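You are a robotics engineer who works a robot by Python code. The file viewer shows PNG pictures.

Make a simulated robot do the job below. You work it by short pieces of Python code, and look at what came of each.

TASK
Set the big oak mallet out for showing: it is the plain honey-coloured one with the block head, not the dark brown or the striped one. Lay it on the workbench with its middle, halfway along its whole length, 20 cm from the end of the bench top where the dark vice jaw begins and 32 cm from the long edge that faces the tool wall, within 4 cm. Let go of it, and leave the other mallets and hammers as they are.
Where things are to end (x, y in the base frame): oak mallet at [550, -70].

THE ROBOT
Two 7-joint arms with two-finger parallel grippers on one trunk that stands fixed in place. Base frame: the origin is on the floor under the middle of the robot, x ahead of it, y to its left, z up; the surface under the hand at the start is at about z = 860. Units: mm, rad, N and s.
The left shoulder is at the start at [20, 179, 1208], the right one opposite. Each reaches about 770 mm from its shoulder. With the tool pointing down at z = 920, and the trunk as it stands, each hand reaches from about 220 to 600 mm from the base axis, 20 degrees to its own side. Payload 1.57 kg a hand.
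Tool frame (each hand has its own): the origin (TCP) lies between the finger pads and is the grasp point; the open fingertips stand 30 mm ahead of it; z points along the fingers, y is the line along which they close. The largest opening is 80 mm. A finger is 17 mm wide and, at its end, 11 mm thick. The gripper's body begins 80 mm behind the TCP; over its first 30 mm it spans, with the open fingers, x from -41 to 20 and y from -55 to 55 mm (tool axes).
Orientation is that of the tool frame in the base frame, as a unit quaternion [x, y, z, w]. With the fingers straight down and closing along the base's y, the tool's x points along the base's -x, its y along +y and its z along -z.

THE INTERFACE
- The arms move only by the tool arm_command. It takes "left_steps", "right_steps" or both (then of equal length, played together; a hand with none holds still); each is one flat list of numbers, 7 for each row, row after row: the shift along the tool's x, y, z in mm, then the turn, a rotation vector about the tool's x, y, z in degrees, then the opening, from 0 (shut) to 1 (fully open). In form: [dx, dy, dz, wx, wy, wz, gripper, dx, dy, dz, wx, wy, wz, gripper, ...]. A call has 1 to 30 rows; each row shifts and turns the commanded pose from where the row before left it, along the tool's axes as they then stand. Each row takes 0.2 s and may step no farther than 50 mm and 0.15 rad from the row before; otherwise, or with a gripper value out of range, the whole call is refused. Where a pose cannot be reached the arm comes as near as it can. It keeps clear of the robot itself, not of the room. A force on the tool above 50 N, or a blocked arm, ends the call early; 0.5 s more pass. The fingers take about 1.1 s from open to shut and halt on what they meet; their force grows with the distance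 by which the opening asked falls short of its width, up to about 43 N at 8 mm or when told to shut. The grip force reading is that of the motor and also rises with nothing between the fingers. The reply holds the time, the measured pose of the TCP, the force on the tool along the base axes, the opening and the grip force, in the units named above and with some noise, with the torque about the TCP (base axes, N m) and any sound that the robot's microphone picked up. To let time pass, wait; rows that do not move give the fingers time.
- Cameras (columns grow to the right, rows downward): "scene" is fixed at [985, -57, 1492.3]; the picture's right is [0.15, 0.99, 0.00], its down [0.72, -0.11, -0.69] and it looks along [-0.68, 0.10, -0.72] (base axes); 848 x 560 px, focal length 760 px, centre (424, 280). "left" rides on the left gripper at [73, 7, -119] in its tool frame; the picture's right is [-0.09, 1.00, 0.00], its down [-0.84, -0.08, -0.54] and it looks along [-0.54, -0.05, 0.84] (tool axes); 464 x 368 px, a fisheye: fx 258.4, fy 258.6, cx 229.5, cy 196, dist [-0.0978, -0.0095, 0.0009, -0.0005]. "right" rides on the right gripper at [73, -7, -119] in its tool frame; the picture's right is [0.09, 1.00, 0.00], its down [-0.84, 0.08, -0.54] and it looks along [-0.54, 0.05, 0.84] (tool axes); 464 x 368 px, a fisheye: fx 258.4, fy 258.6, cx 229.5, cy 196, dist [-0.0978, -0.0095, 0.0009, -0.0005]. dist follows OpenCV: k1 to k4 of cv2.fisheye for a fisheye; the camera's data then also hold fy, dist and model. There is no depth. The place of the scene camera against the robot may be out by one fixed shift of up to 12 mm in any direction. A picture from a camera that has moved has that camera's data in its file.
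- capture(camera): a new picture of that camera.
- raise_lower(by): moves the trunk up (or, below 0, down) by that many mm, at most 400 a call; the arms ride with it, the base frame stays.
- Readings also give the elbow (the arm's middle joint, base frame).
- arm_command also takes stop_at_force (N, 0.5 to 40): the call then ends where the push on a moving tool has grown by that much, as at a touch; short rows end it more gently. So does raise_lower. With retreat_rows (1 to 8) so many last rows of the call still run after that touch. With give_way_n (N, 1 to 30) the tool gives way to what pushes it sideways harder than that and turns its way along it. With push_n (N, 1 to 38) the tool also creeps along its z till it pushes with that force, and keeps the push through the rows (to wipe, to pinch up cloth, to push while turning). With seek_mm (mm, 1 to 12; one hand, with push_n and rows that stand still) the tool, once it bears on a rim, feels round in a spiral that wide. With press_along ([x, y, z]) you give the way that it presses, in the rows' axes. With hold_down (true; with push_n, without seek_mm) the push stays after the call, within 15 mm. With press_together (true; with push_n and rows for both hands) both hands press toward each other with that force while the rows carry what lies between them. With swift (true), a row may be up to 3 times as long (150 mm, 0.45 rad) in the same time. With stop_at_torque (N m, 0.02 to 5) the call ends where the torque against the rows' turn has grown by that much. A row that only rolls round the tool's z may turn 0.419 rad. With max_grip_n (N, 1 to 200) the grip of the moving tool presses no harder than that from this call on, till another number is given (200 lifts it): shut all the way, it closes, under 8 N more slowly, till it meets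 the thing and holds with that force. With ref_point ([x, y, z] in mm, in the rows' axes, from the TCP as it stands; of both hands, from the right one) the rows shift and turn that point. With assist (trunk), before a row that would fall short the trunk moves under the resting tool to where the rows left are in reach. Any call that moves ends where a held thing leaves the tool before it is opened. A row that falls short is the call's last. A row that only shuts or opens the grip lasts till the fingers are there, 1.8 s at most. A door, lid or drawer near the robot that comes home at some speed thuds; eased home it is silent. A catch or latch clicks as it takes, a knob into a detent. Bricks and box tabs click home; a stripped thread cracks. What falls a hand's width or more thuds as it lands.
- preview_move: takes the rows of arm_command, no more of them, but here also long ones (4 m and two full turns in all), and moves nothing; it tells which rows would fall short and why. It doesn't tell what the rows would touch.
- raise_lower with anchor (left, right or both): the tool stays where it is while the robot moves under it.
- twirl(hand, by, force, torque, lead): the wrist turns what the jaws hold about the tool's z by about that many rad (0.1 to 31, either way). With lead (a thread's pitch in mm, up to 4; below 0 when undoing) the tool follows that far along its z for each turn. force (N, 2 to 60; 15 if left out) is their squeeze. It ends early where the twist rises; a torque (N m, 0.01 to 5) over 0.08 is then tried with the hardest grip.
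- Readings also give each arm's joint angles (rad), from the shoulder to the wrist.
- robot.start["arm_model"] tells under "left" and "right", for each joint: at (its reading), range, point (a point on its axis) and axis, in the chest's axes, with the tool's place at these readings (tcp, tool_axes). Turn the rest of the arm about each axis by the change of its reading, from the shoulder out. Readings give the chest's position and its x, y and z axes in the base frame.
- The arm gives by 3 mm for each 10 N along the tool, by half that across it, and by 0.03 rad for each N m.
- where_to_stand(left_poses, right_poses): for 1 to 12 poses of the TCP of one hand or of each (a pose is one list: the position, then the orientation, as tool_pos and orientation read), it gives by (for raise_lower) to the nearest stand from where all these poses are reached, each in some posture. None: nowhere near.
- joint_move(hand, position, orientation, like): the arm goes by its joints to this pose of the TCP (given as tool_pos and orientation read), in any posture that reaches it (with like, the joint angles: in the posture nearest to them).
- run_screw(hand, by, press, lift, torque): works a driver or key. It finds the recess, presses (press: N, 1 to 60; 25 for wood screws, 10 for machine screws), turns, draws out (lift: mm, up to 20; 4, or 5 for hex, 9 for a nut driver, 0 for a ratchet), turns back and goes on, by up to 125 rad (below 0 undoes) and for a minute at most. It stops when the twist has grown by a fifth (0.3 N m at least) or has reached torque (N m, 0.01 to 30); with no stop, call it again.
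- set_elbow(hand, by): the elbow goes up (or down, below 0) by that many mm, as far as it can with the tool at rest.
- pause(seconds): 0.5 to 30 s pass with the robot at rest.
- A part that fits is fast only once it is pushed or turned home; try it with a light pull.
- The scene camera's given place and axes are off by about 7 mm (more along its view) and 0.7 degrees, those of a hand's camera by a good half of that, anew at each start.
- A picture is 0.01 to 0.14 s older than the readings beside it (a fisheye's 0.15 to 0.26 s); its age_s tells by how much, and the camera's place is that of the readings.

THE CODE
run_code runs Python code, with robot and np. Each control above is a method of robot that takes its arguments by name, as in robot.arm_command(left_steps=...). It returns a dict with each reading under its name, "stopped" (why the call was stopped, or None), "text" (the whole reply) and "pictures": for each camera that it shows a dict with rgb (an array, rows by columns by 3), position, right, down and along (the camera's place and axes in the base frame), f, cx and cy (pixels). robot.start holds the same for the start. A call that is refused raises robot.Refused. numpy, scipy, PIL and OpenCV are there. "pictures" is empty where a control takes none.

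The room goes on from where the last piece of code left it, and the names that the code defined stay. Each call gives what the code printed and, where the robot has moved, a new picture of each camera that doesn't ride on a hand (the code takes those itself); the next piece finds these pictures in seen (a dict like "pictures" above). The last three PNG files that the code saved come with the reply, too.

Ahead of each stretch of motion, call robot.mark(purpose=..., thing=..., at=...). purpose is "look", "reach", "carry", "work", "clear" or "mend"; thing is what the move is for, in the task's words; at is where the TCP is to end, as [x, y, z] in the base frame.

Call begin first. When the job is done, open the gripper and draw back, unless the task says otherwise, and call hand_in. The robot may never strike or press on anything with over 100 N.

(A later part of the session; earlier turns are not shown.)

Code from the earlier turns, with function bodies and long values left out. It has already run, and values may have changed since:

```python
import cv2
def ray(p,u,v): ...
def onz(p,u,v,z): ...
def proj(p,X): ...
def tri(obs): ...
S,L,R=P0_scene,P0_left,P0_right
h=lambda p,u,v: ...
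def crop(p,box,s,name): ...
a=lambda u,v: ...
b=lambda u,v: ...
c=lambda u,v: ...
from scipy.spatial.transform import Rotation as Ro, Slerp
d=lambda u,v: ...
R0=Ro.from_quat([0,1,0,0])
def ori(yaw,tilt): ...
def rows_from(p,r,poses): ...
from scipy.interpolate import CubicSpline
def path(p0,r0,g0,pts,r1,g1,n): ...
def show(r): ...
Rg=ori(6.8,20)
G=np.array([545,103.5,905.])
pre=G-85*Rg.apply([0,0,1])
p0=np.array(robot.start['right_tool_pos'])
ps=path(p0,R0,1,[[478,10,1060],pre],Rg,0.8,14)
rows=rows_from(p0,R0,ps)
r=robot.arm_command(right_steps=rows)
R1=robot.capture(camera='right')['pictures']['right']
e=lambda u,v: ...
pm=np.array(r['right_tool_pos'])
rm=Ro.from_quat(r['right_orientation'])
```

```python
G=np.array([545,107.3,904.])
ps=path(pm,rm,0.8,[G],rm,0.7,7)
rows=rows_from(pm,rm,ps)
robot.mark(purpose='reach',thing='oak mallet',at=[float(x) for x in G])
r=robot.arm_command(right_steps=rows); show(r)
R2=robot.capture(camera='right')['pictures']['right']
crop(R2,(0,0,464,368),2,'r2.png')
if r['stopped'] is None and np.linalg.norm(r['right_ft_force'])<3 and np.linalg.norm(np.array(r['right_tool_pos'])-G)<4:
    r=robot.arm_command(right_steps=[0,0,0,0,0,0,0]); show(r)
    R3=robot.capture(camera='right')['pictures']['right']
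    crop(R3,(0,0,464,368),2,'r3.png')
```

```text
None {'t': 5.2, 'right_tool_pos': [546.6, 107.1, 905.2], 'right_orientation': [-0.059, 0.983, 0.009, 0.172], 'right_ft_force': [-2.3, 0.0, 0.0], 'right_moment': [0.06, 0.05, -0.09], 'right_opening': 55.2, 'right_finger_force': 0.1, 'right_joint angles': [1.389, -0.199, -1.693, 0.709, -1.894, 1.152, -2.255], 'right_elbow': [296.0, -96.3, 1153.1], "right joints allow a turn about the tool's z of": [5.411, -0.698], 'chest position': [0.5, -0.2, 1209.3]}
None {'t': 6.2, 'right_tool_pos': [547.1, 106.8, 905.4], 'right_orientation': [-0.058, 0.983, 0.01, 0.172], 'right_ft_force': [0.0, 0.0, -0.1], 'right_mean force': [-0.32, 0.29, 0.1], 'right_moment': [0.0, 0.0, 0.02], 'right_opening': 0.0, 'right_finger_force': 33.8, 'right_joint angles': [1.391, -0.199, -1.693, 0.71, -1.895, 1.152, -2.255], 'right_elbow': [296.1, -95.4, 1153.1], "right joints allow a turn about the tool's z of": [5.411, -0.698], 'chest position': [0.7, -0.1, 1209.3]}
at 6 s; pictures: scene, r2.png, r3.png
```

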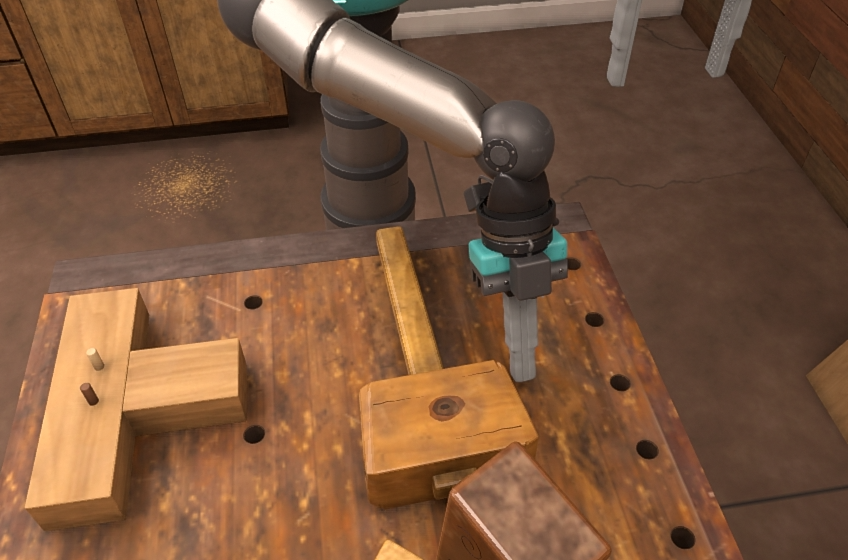

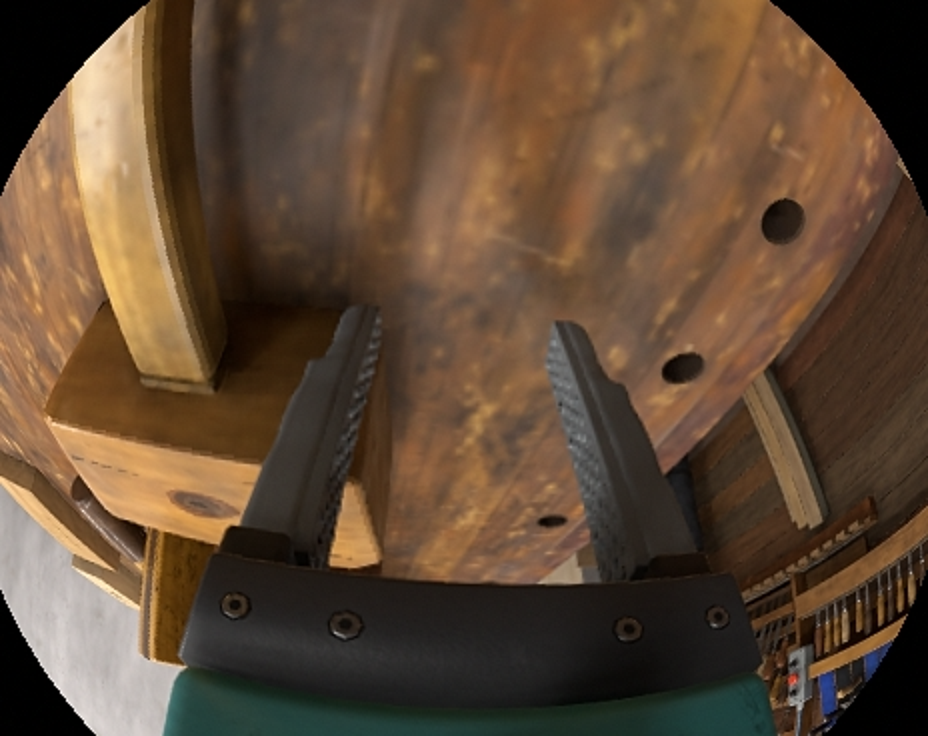

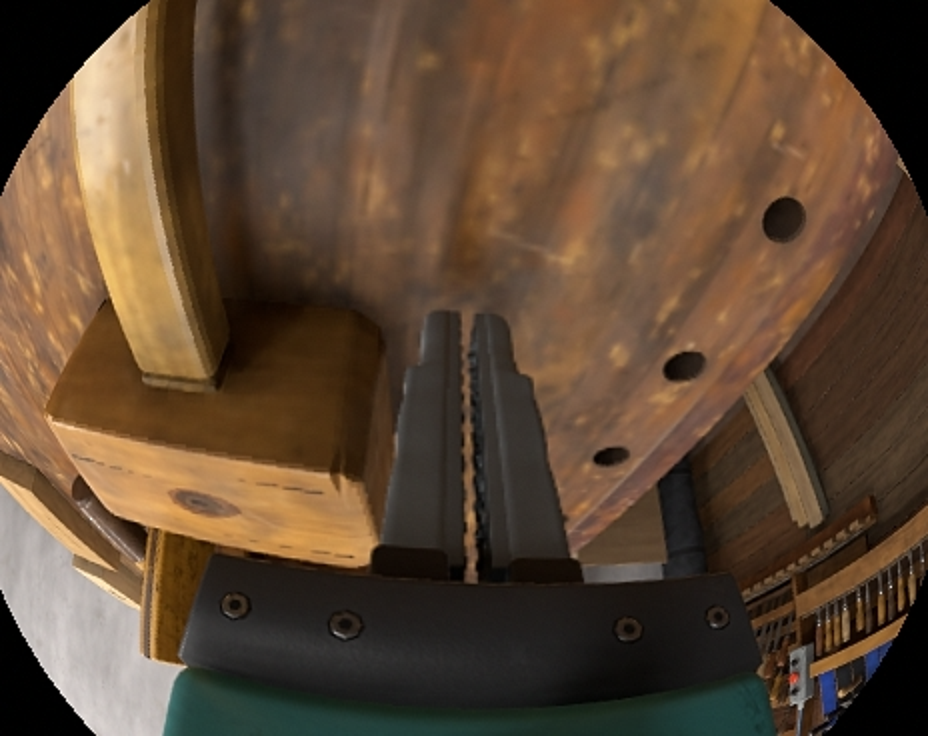

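```python
print(r['text'])
S3=seen['scene']
S4=robot.capture(camera='scene')['pictures']['scene']
R4=robot.capture(camera='right')['pictures']['right']
L4=robot.capture(camera='left')['pictures']['left']
def track(A,B,u,v,w=14,s=130):
    ga=cv2.cvtColor(A['rgb'],cv2.COLOR_RGB2GRAY);gb=cv2.cvtColor(B['rgb'],cv2.COLOR_RGB2GRAY)
    t=ga[v-w:v+w+1,u-w:u+w+1]; x0=max(0,u-s);y0=max(0,v-s)
    m=cv2.matchTemplate(gb[y0:v+s,x0:u+s],t,cv2.TM_CCOEFF_NORMED);_,q,_,l=cv2.minMaxLoc(m)
    return l[0]+x0+w,l[1]+y0+w,round(q,2)
print('knot',track(S,S3,555,392),track(S,S4,555,392),'dark',track(S,S4,520,490),'T',track(S,S4,89,393))
crop(S4,(330,200,610,560),4,'a.png')
crop(R4,(0,0,464,368),3,'b.png')
crop(L4,(0,0,464,368),3,'c.png')
```

```text
t: 6.2
left_tool_pos: [428.7, 248.0, 1149.5]
left_orientation: [0.0, 1.0, 0.0, 0.0]
left_ft_force: [-0.2, -1.0, -0.3]
left_mean force: [-0.09, 0.03, -0.22]
left_moment: [0.03, 0.0, -0.01]
left_opening: 80.0
left_finger_force: 0.1
left_joint angles: [1.695, 0.864, -1.227, 1.543, 1.648, -2.011, 0.71]
left_elbow: [224.2, 379.2, 1245.2]
right_tool_pos: [547.1, 106.8, 905.4]
right_orientation: [-0.058, 0.983, 0.01, 0.172]
right_ft_force: [0.0, 0.0, -0.1]
right_mean force: [-0.32, 0.29, 0.1]
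right_moment: [0.0, 0.0, 0.02]
right_opening: 0.0
right_finger_force: 33.8
right_joint angles: [1.391, -0.199, -1.693, 0.71, -1.895, 1.152, -2.255]
right_elbow: [296.1, -95.4, 1153.1]
right joints allow a turn about the tool's z of: [5.411, -0.698]
trunk travel left (down, up): [-261.0, 309.0]
chest position: [0.7, -0.1, 1209.3]
chest axes: [[1.0, 0.0, 0.0], [0.0, 1.0, 0.0], [0.0, 0.0, 1.0]]
knot (446, 407, 0.96) (446, 407, 0.96) dark (520, 490, 1.0) T (89, 393, 1.0)
at 6 s; pictures: a.png, b.png, c.png
```

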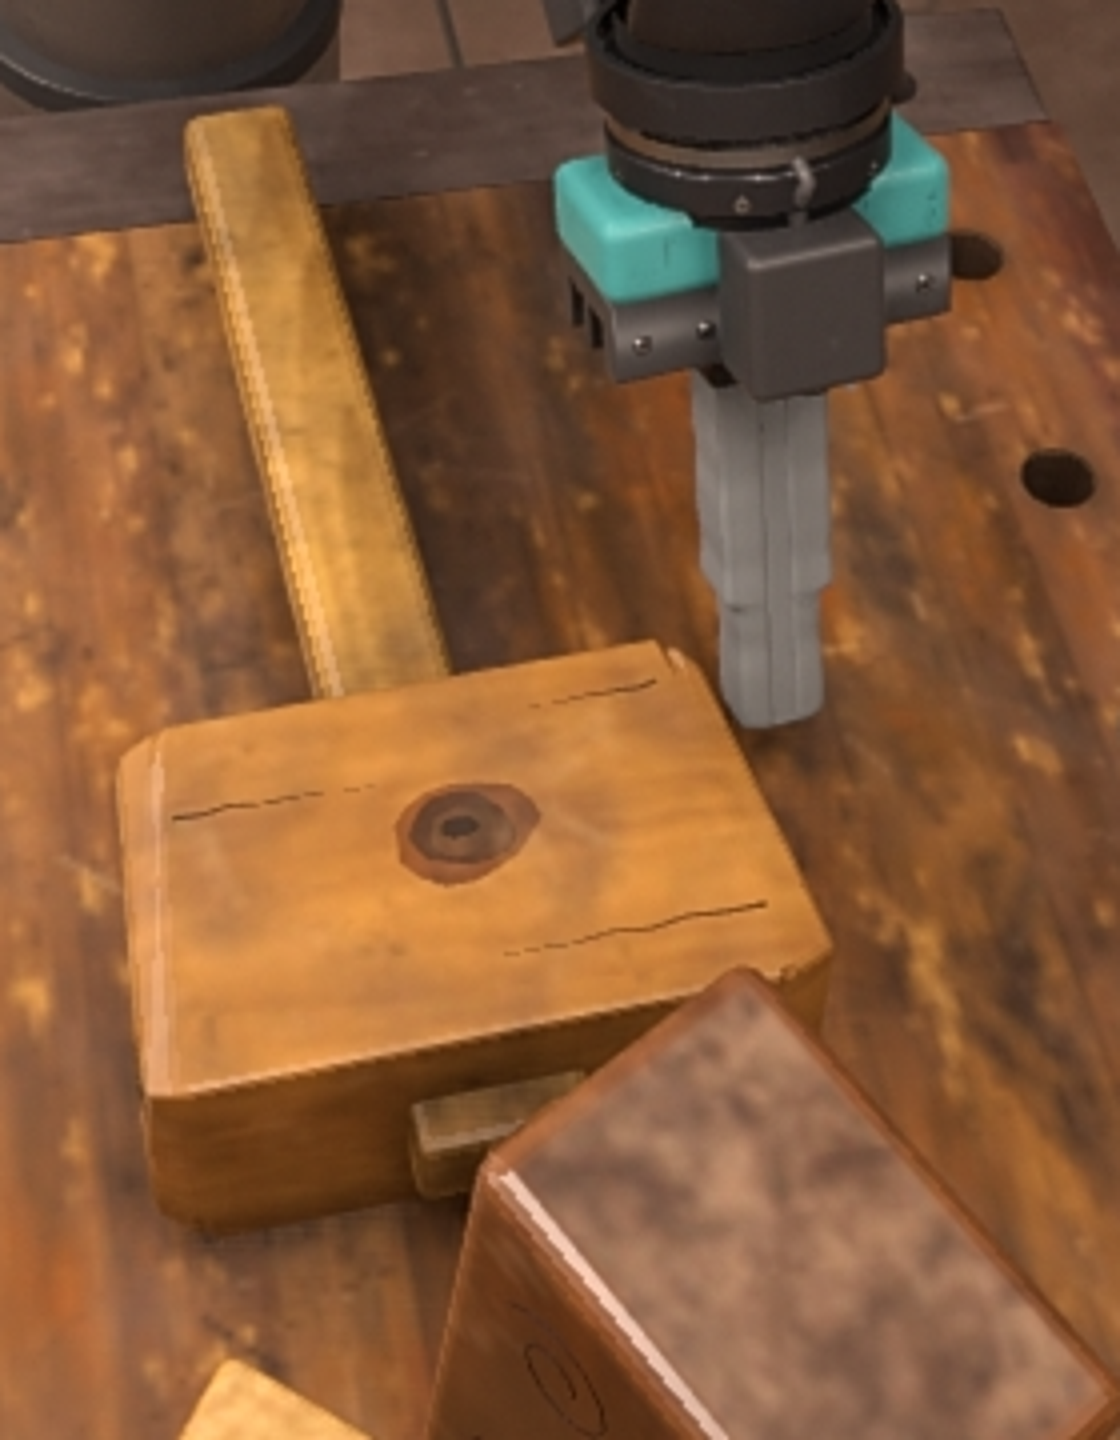

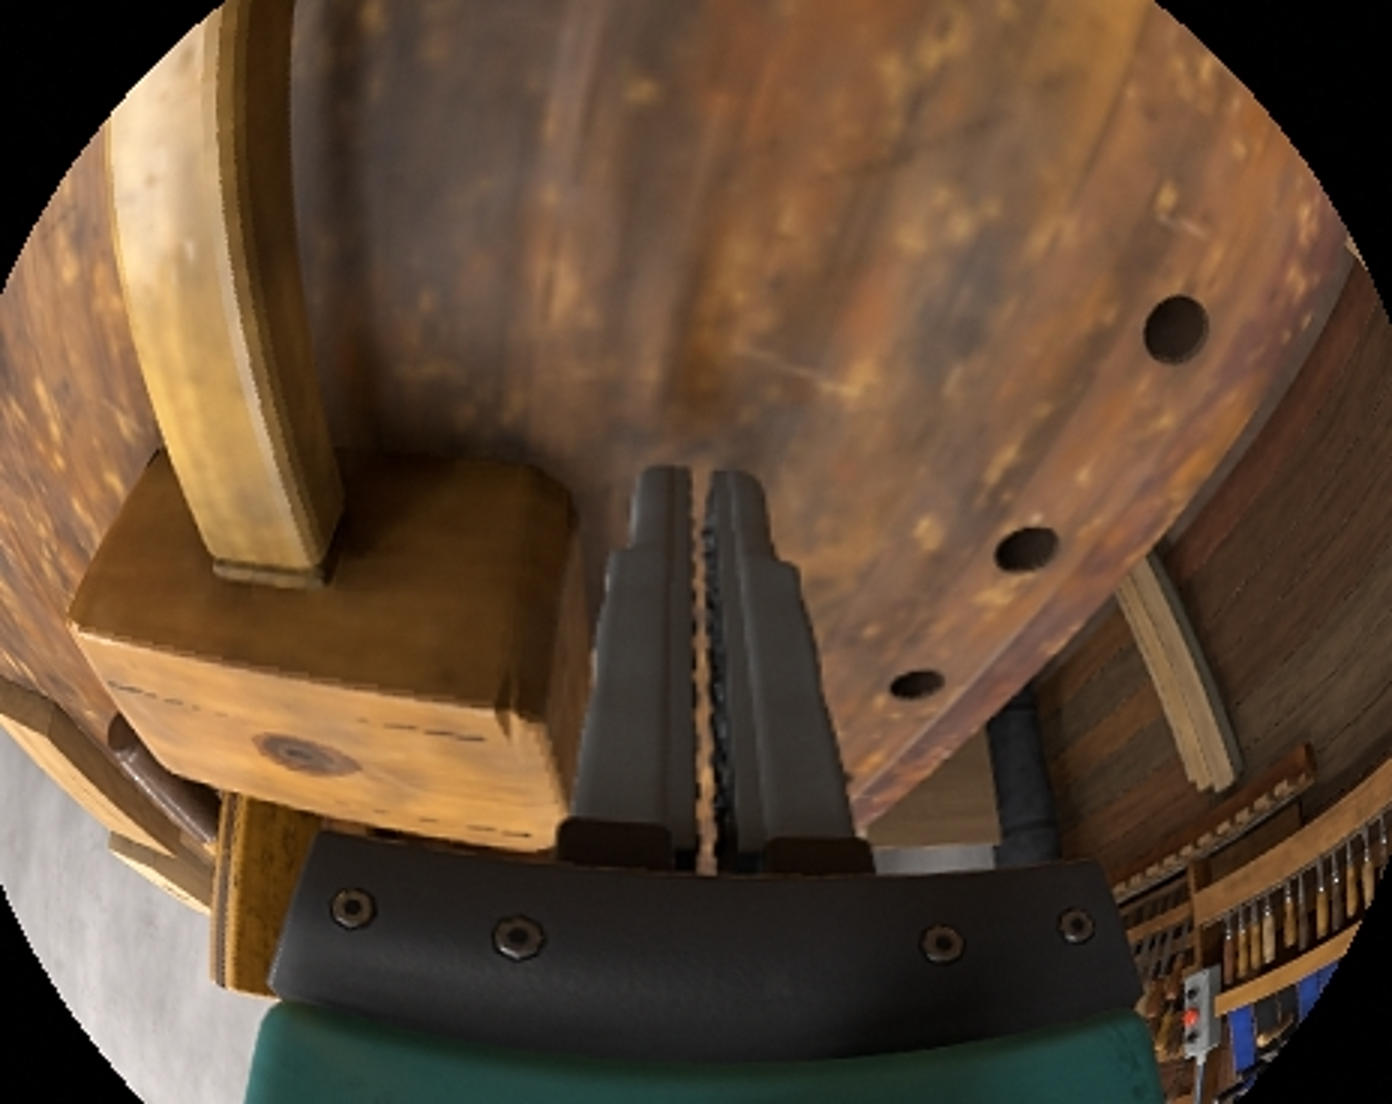

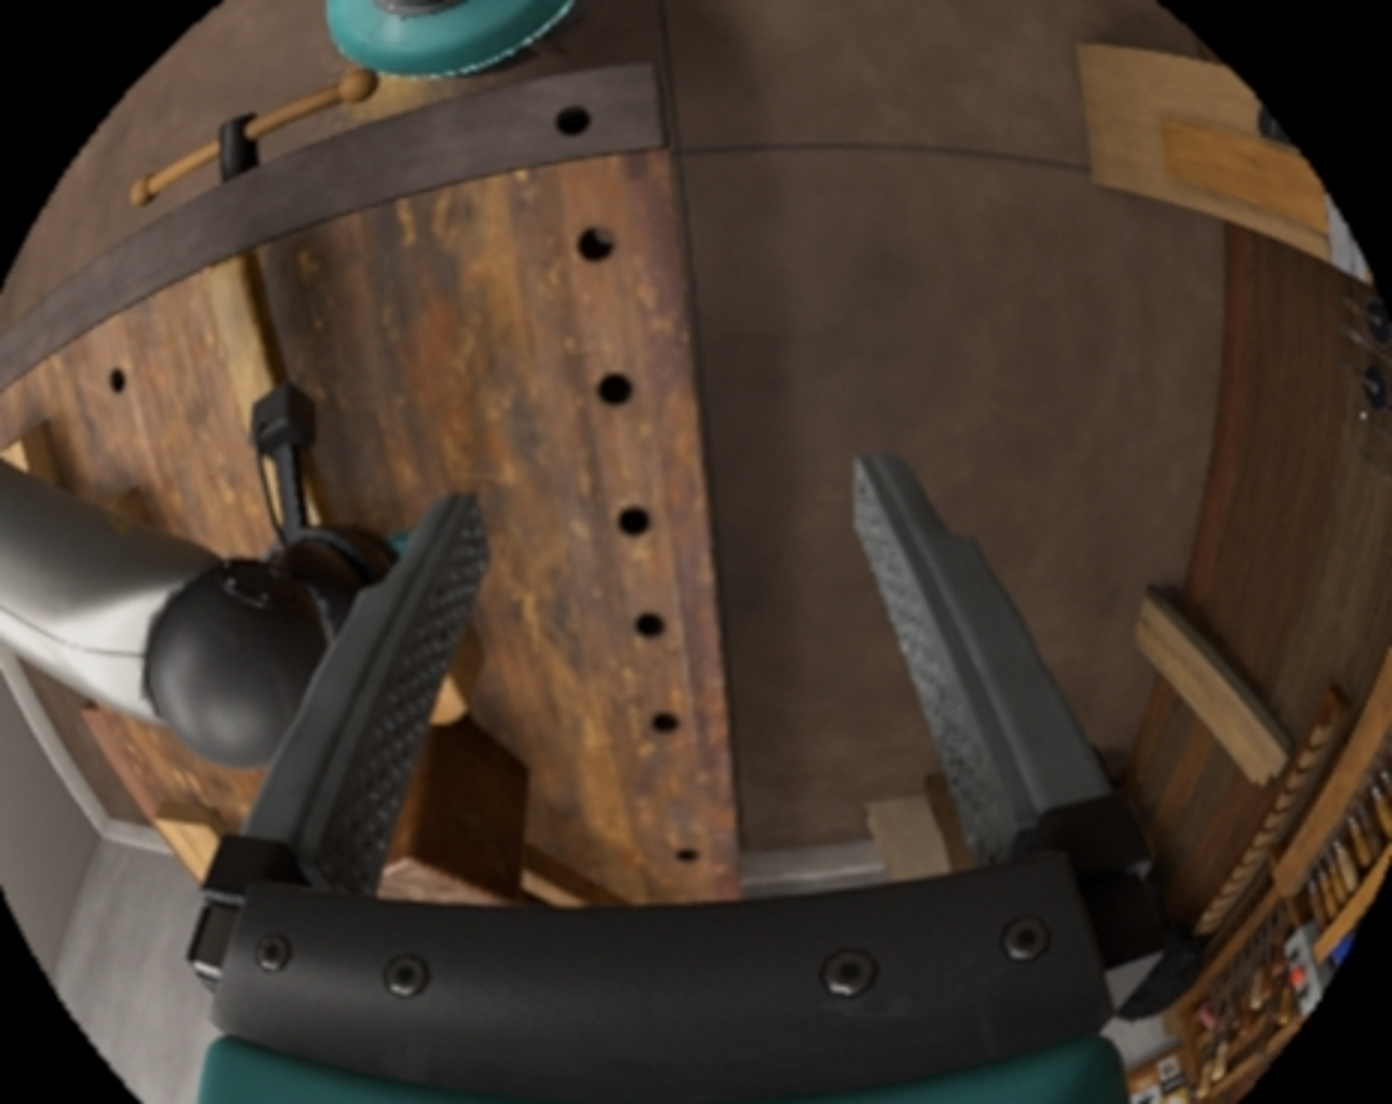

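```python
a4=lambda u,v:(S4,330+(u+.5)/4-.5,200+(v+.5)/4-.5)
e4=lambda u,v:(R4,(u+.5)/3-.5,(v+.5)/3-.5)
for n,o,q,z in [('knot',a(533,766),a4(459,826),927),('e1',a(130,92),a4(190,122),903),('e2',a(222,72),a4(285,106),903),('crack1',a(253,770),a4(174,819),927),('crack2',a(848,828),a4(767,904),927)]:
    print(n,onz(*q,z).round(1),(onz(*q,z)-onz(*o,z)).round(1))
print('knot',tri([a4(459,826),e4(300,753)]),onz(*e4(300,753),925))
for z in (900,903): print('neck',[onz(*e4(*q),z).round(1) for q in [(214,559),(318,569),(107,150),(222,130)]])
print('head top edge',[onz(*e4(*q),925).round(1) for q in [(78,627),(280,675),(495,708),(545,722)]])
print('head',[onz(*a4(*q),927).round(1) for q in [(120,765),(685,657),(833,955),(145,1092)]])
print('tenon',onz(*a4(425,1150),903))
```

```text
knot [608.   17.1 927. ] [  1.6 -99.5   0. ]
e1 [344.2 -16.2 903. ] [  0. -87.   0.]
e2 [341.4  11.5 903. ] [  1.9 -87.2   0. ]
crack1 [596.9 -45.2 927. ] [ -1.4 -99.1   0. ]
crack2 [637.7  80.  927. ] [   4.9 -101.3    0. ]
knot (array([609.5,  20.1, 927.4]), [3.2, 3.2]) [616.01079447  20.999278   925.        ]
neck [array([ 5.733e+02, -8.000e-01,  9.000e+02]), array([570.1,  29.3, 900. ]), array([466.6,  -6.6, 900. ]), array([468.8,  22. , 900. ])]
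neck [array([568.9,   2.1, 903. ]), array([565.8,  31.2, 903. ]), array([465.7,  -3.5, 903. ]), array([467.8,  24.2, 903. ])]
head top edge [array([576.9, -39.2, 925. ]), array([574. ,  27.3, 925. ]), array([570.3,  74.4, 925. ]), array([572.9,  84.2, 925. ])]
head [array([580.6, -55.8, 927. ]), array([569.5,  76.8, 927. ]), array([652.3,  91. , 927. ]), array([663.2, -58. , 927. ])]
tenon [ 6.71957757e+02 -4.06954536e-01  9.03000000e+02]
at 6 s; pictures: none, as the robot has not moved
```

```python
def meas(r): return np.array(r['right_tool_pos']),Ro.from_quat(r['right_orientation'])
def still():
    s=robot.capture(camera='scene')['pictures']['scene']; k=track(S4,s,446,407); print('knot',k)
    return abs(k[0]-446)<=3 and abs(k[1]-407)<=3
pm,rm=meas(r)
Rg=ori(4.1,20); G=np.array([546,11.5,904.]); pre=G-50*Rg.apply([0,0,1])
ps=path(pm,rm,0,[[534,99,941],[526,55,963],pre],Rg,0.75,9)
rows=rows_from(pm,rm,ps)
print(np.array([p[0] for p in ps]).round(), robot.preview_move(right_steps=rows)['text'])
robot.mark(purpose='mend',thing='oak mallet',at=[float(x) for x in G])
r=robot.arm_command(right_steps=rows); show(r)
if r['stopped'] is None and still():
    pm,rm=meas(r)
    r=robot.arm_command(right_steps=rows_from(pm,rm,path(pm,rm,0.75,[G],Rg,0.75,5))); show(r)
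    if r['stopped'] is None and still():
        robot.mark(purpose='reach',thing='oak mallet',at=[float(x) for x in G])
        r=robot.arm_command(right_steps=[0,0,0,0,0,0,0]); show(r)
R5=robot.capture(camera='right')['pictures']['right']
crop(R5,(0,0,464,368),2,'r3.png')
```

```text
[[545. 107. 910.]
 [541. 106. 922.]
 [535. 101. 938.]
 [530.  87. 953.]
 [527.  65. 962.]
 [526.  44. 962.]
 [527.  26. 958.]
 [528.  15. 953.]
 [529.  10. 951.]] every row is in reach
None {'t': 8.6, 'right_tool_pos': [529.2, 11.2, 949.8], 'right_orientation': [-0.034, 0.984, 0.005, 0.176], 'right_ft_force': [0.6, 0.4, -0.6], 'right_moment': [0.01, -0.01, -0.02], 'right_opening': 60.8, 'right_finger_force': 0.1, 'right_joint angles': [1.51, 0.227, -1.695, 1.319, -1.913, 1.25, -2.039], 'right_elbow': [307.8, -217.3, 1187.3], "right joints allow a turn about the tool's z of": [5.585, -0.873], 'chest position': [0.7, -0.1, 1209.3]}
knot (446, 407, 1.0)
None {'t': 10.0, 'right_tool_pos': [544.9, 12.0, 904.5], 'right_orientation': [-0.034, 0.985, 0.008, 0.172], 'right_ft_force': [-0.1, 0.3, -0.2], 'right_moment': [0.0, -0.01, -0.02], 'right_opening': 60.8, 'right_finger_force': 0.0, 'right_joint angles': [1.424, 0.164, -1.719, 1.145, -1.93, 1.157, -2.121], 'right_elbow': [311.1, -199.9, 1164.1], "right joints allow a turn about the tool's z of": [5.585, -0.873], 'chest position': [0.7, -0.1, 1209.3]}
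knot (446, 407, 1.0)
None {'t': 11.0, 'right_tool_pos': [544.7, 12.0, 904.5], 'right_orientation': [-0.035, 0.984, 0.007, 0.172], 'right_ft_force': [-2.7, -1.2, 0.4], 'right_mean force': [-0.97, 0.01, 0.31], 'right_moment': [-0.08, -0.08, -0.12], 'right_opening': 32.5, 'right_finger_force': 43.0, 'right_joint angles': [1.424, 0.162, -1.721, 1.143, -1.932, 1.159, -2.119], 'right_elbow': [311.7, -197.0, 1160.7], "right joints allow a turn about the tool's z of": [5.585, -0.873], 'chest position': [0.3, -0.1, 1209.3]}
at 11 s; pictures: scene, r3.png
```

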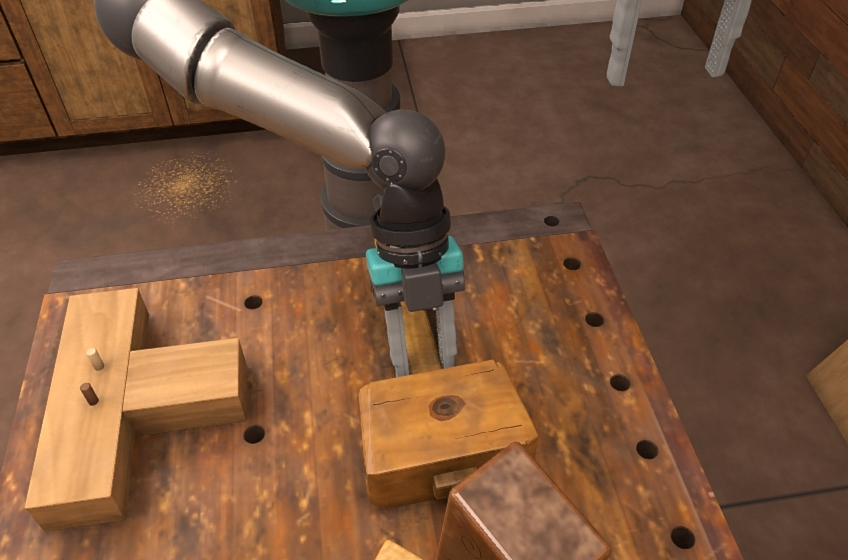

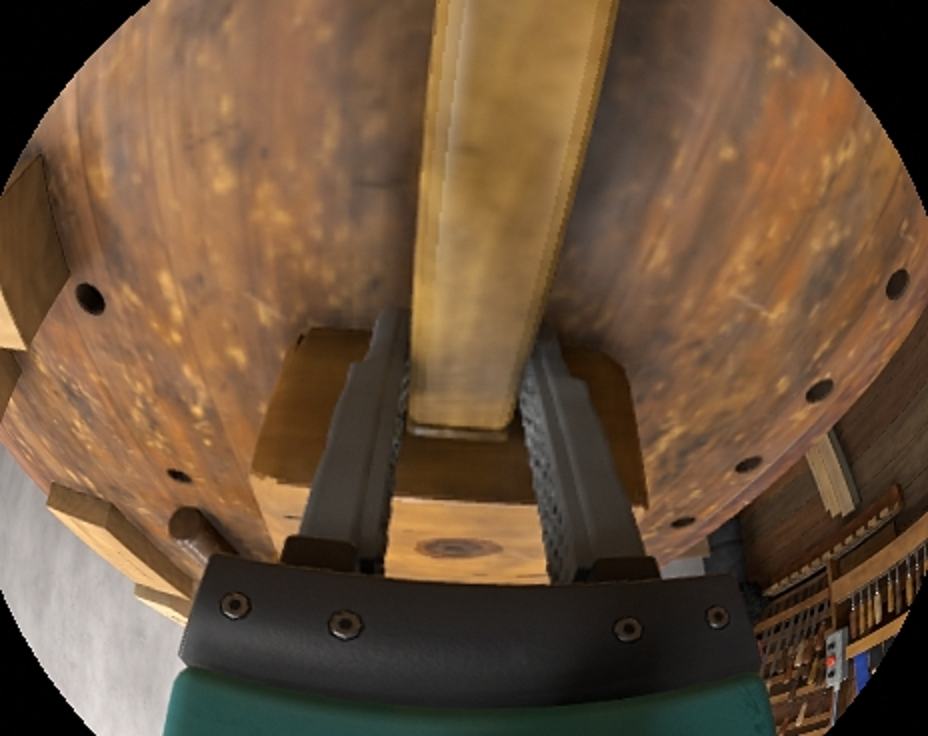

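```python
pm,rm=meas(r); Gm=pm.copy()
D=np.array([573,-73.5,904.5])
ps=path(pm,rm,0,[[543.5,7,923],[546,-25,935],[561,-64,930],D+[0,0,9]],rm,0,14)
rows=rows_from(pm,rm,ps)
print(np.array([p[0] for p in ps]).round(), robot.preview_move(right_steps=rows)['text'])
robot.mark(purpose='carry',thing='oak mallet',at=[float(x) for x in D])
r=robot.arm_command(right_steps=rows); show(r)
R6=robot.capture(camera='right')['pictures']['right']
crop(R6,(0,0,464,368),2,'r3.png')
```

```text
[[545.  12. 906.]
 [544.  11. 911.]
 [544.   9. 919.]
 [543.   5. 926.]
 [544.  -4. 931.]
 [545. -17. 934.]
 [547. -31. 936.]
 [551. -44. 936.]
 [556. -55. 934.]
 [561. -63. 930.]
 [565. -68. 925.]
 [569. -71. 919.]
 [572. -73. 915.]
 [573. -74. 914.]] every row is in reach
None {'t': 14.8, 'right_tool_pos': [575.6, -74.4, 914.3], 'right_orientation': [-0.035, 0.985, 0.007, 0.171], 'right_ft_force': [0.0, 0.0, -8.1], 'right_moment': [-0.09, 0.44, -0.04], 'right_opening': 32.5, 'right_finger_force': 43.8, 'right_joint angles': [1.44, 0.346, -1.698, 1.143, -1.868, 1.115, -2.321], 'right_elbow': [301.4, -252.0, 1169.7], "right joints allow a turn about the tool's z of": [5.76, -0.698], 'chest position': [2.0, -0.3, 1207.4]}
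at 15 s; pictures: scene, r3.png
```

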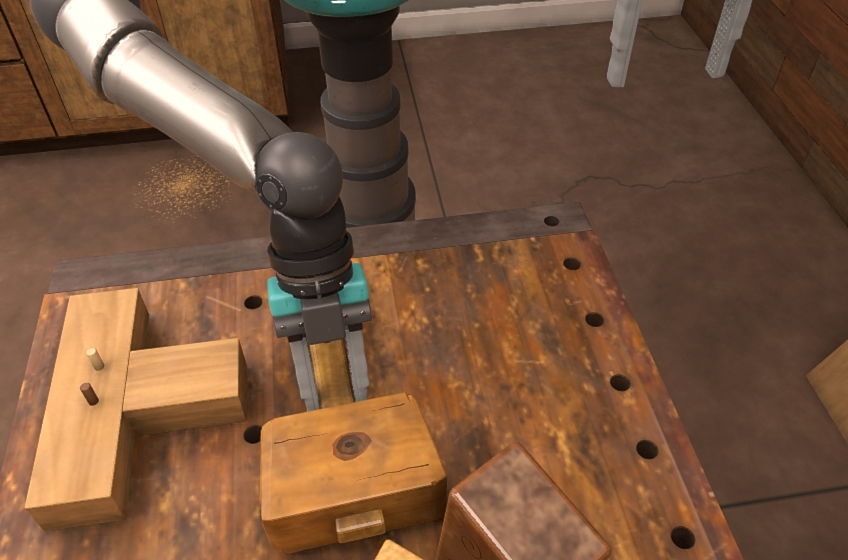

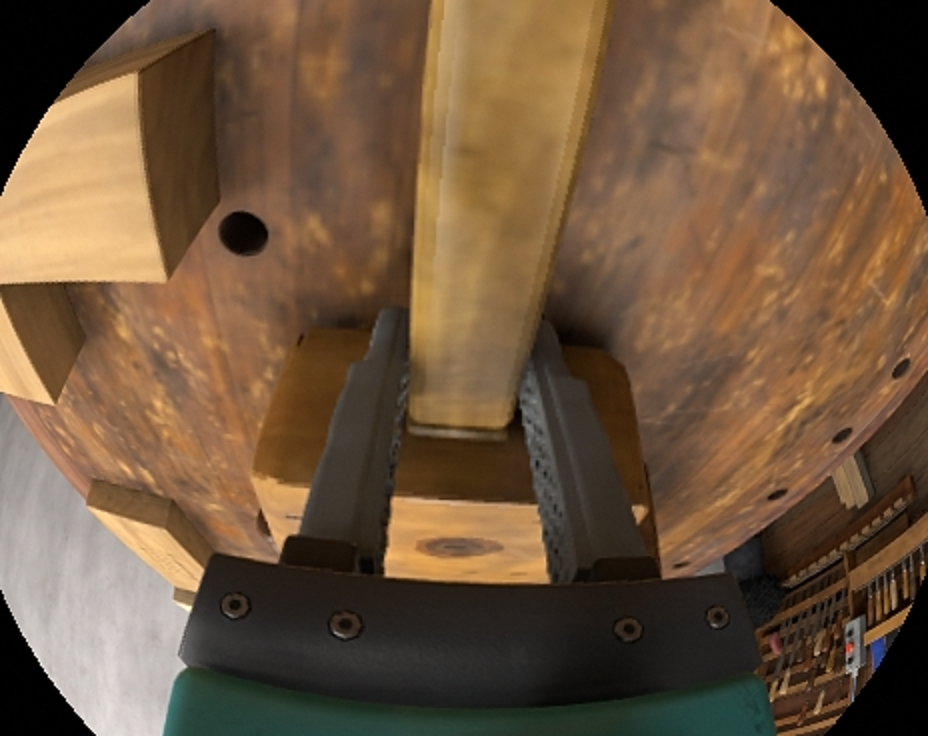

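```python
pm,rm=meas(r)
ps=[(pm+[0,0,-z],rm,0) for z in (2.5,5,7,8.5,10,11,12)]
r=robot.arm_command(right_steps=rows_from(pm,rm,ps),stop_at_force=6); show(r)
```

```text
None {'t': 16.4, 'right_tool_pos': [574.9, -74.9, 904.2], 'right_orientation': [-0.036, 0.984, 0.008, 0.176], 'right_ft_force': [0.4, -0.4, -2.3], 'right_moment': [-0.11, 0.23, 0.0], 'right_opening': 32.5, 'right_finger_force': 43.0, 'right_joint angles': [1.422, 0.339, -1.705, 1.131, -1.885, 1.091, -2.316], 'right_elbow': [300.3, -249.7, 1164.0], "right joints allow a turn about the tool's z of": [5.76, -0.698], 'chest position': [1.6, -0.2, 1207.5]}
at 16 s; pictures: scene
```

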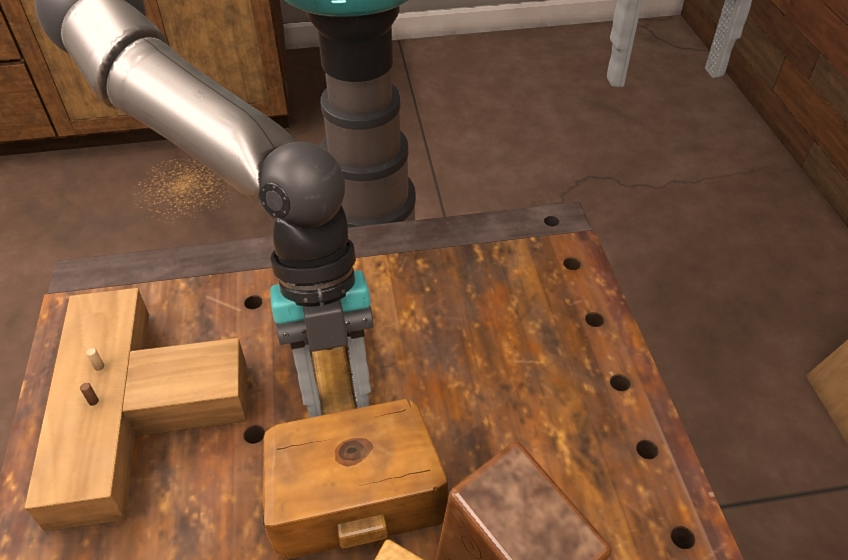

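```python
pm,rm=meas(r)
E=np.array([500,-125,1070.])
ps=[(pm,rm,0.8)]+path(pm,rm,0.8,[pm-40*rm.apply([0,0,1]),pm-80*rm.apply([0,0,1]),E],rm,1.0,10)
rows=rows_from(pm,rm,ps)
print(robot.preview_move(right_steps=rows)['text'])
robot.mark(purpose='clear',thing='oak mallet',at=[float(x) for x in E])
r=robot.arm_command(right_steps=rows); show(r)
S7=robot.capture(camera='scene')['pictures']['scene']
R7=robot.capture(camera='right')['pictures']['right']
print('dark',track(S,S7,520,490),'T',track(S,S7,89,393))
crop(S7,(0,0,848,560),2,'a.png')
crop(R7,(0,0,464,368),2,'r3.png')
```

```text
every row is in reach
None {'t': 20.6, 'right_tool_pos': [501.0, -123.4, 1067.0], 'right_orientation': [-0.036, 0.985, 0.009, 0.17], 'right_ft_force': [-0.1, 0.1, 0.7], 'right_moment': [0.04, -0.01, 0.0], 'right_opening': 78.5, 'right_finger_force': 0.1, 'right_joint angles': [1.723, 0.679, -1.588, 1.672, -1.717, 1.426, -2.208], 'right_elbow': [260.6, -344.2, 1245.9], "right joints allow a turn about the tool's z of": [5.236, -0.698], 'chest position': [-1.0, -0.1, 1207.7]}
dark (520, 490, 1.0) T (89, 393, 1.0)
at 21 s; pictures: scene, a.png, r3.png
```

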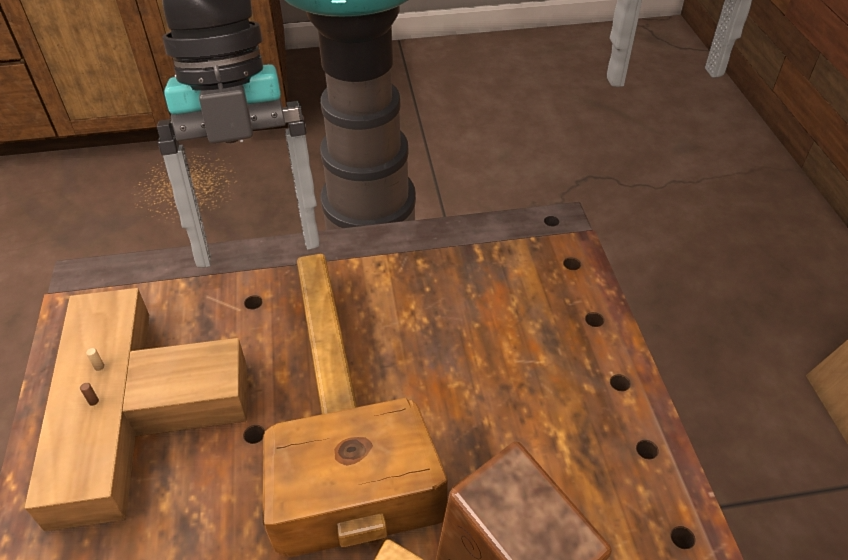

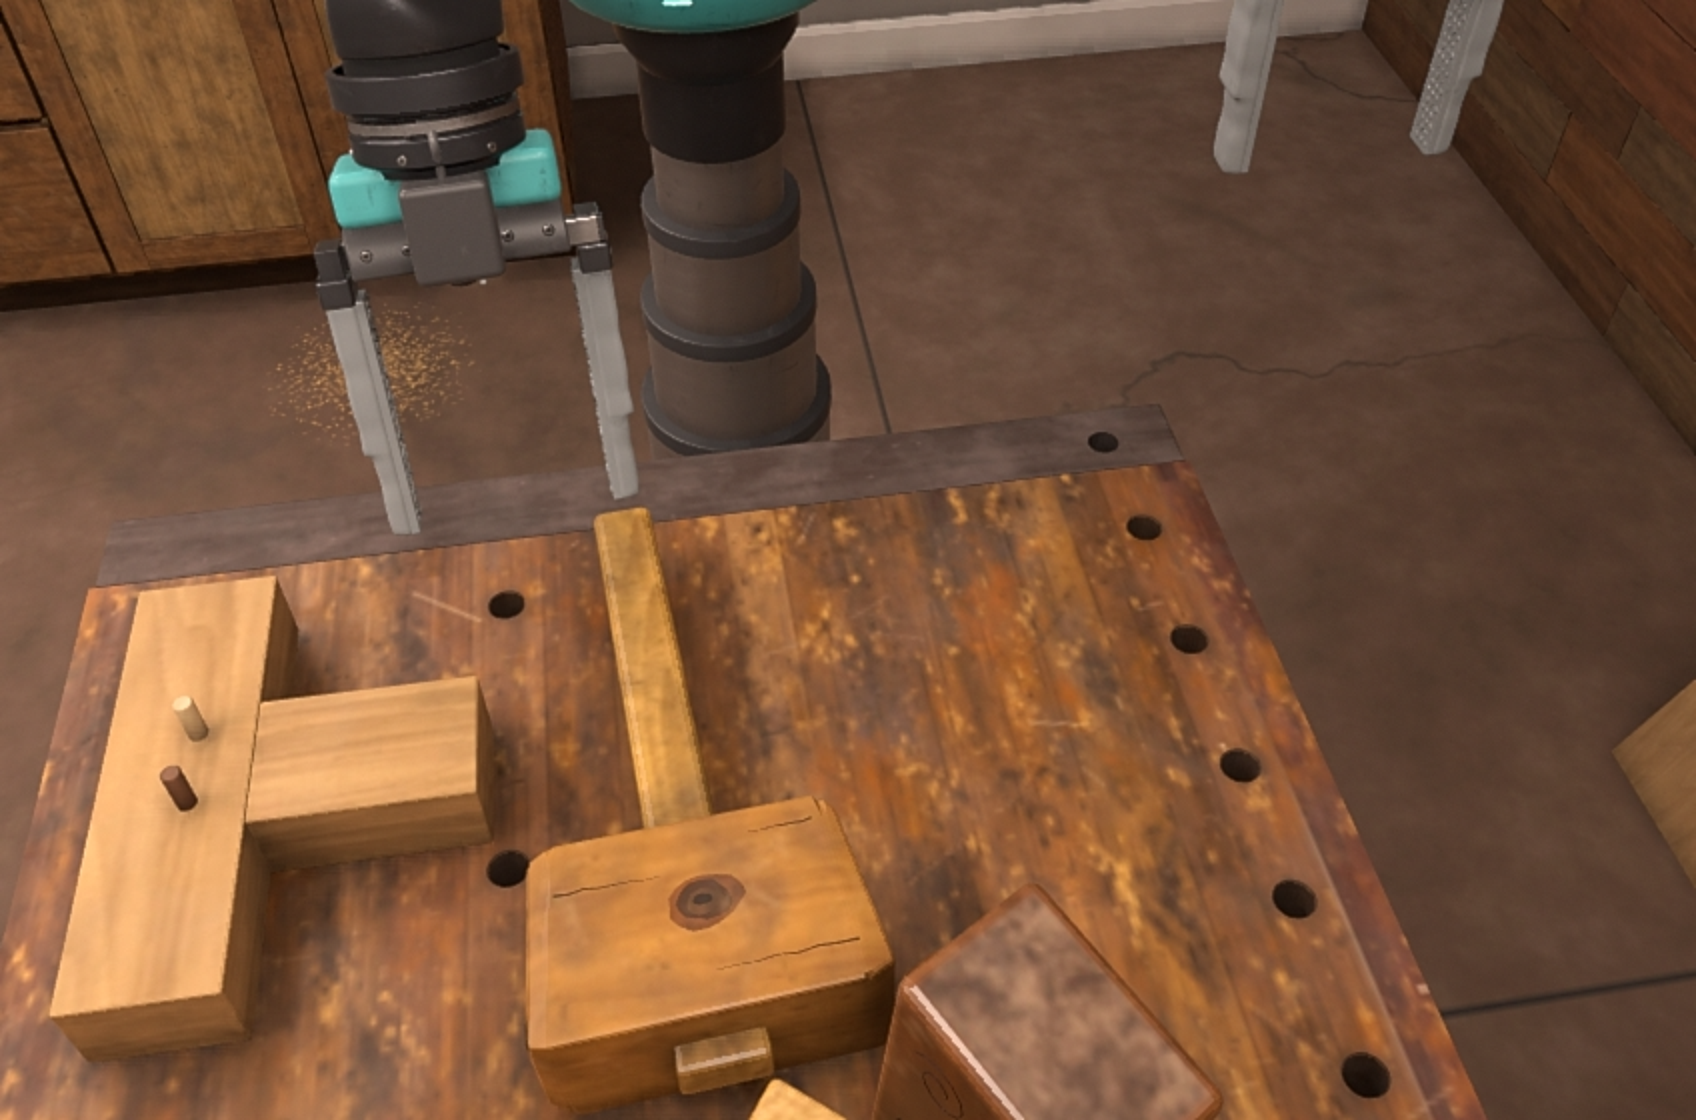

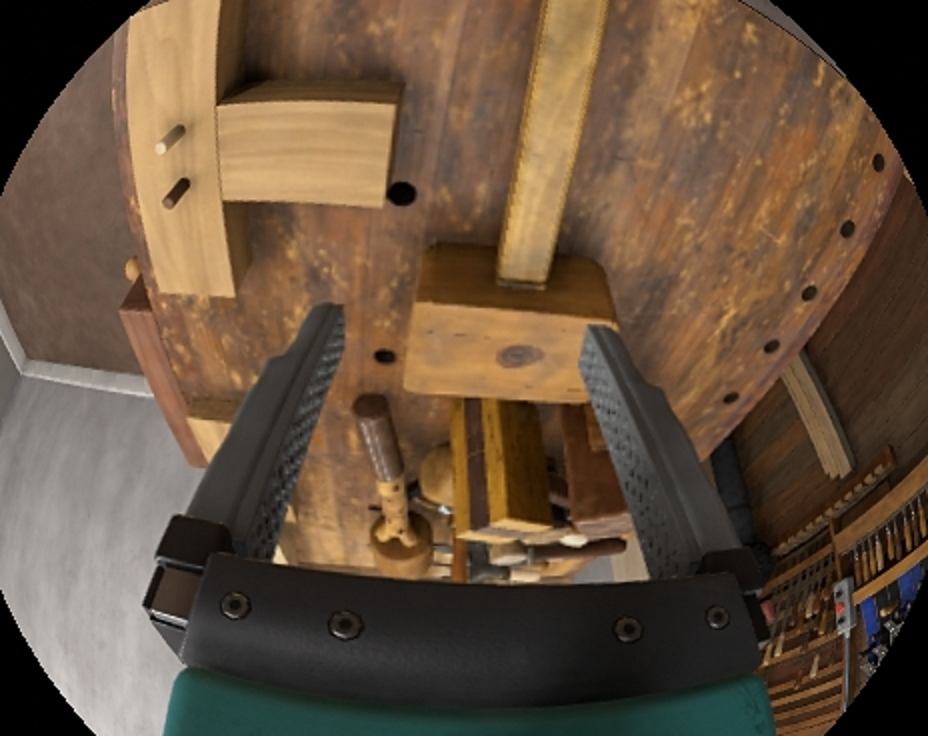

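```python
A=onz(*h(S7,622,511),903);B=onz(*h(S7,725,1060),903);M=(A+B)/2
c1=onz(*h(S7,1186,461),860);c2=onz(*h(S7,90,589),860);c3=onz(*h(S7,1482,1118),860)
def dl(P,a_,b_):
    u=(b_-a_)[:2];u=u/np.linalg.norm(u);w=(P-a_)[:2];return abs(u[0]*w[1]-u[1]*w[0])
print(A.round(),B.round(),M.round(),'from end',dl(M,c1,c2).round(),'from long edge',dl(M,c1,c3).round())
```

```text
[374. -93. 903.] [701. -66. 903.] [537. -79. 903.] from end 195.0 from long edge 329.0
at 21 s; pictures: none, as the robot has not moved
```

Request:
hand_in()

```text
Handed in.
```

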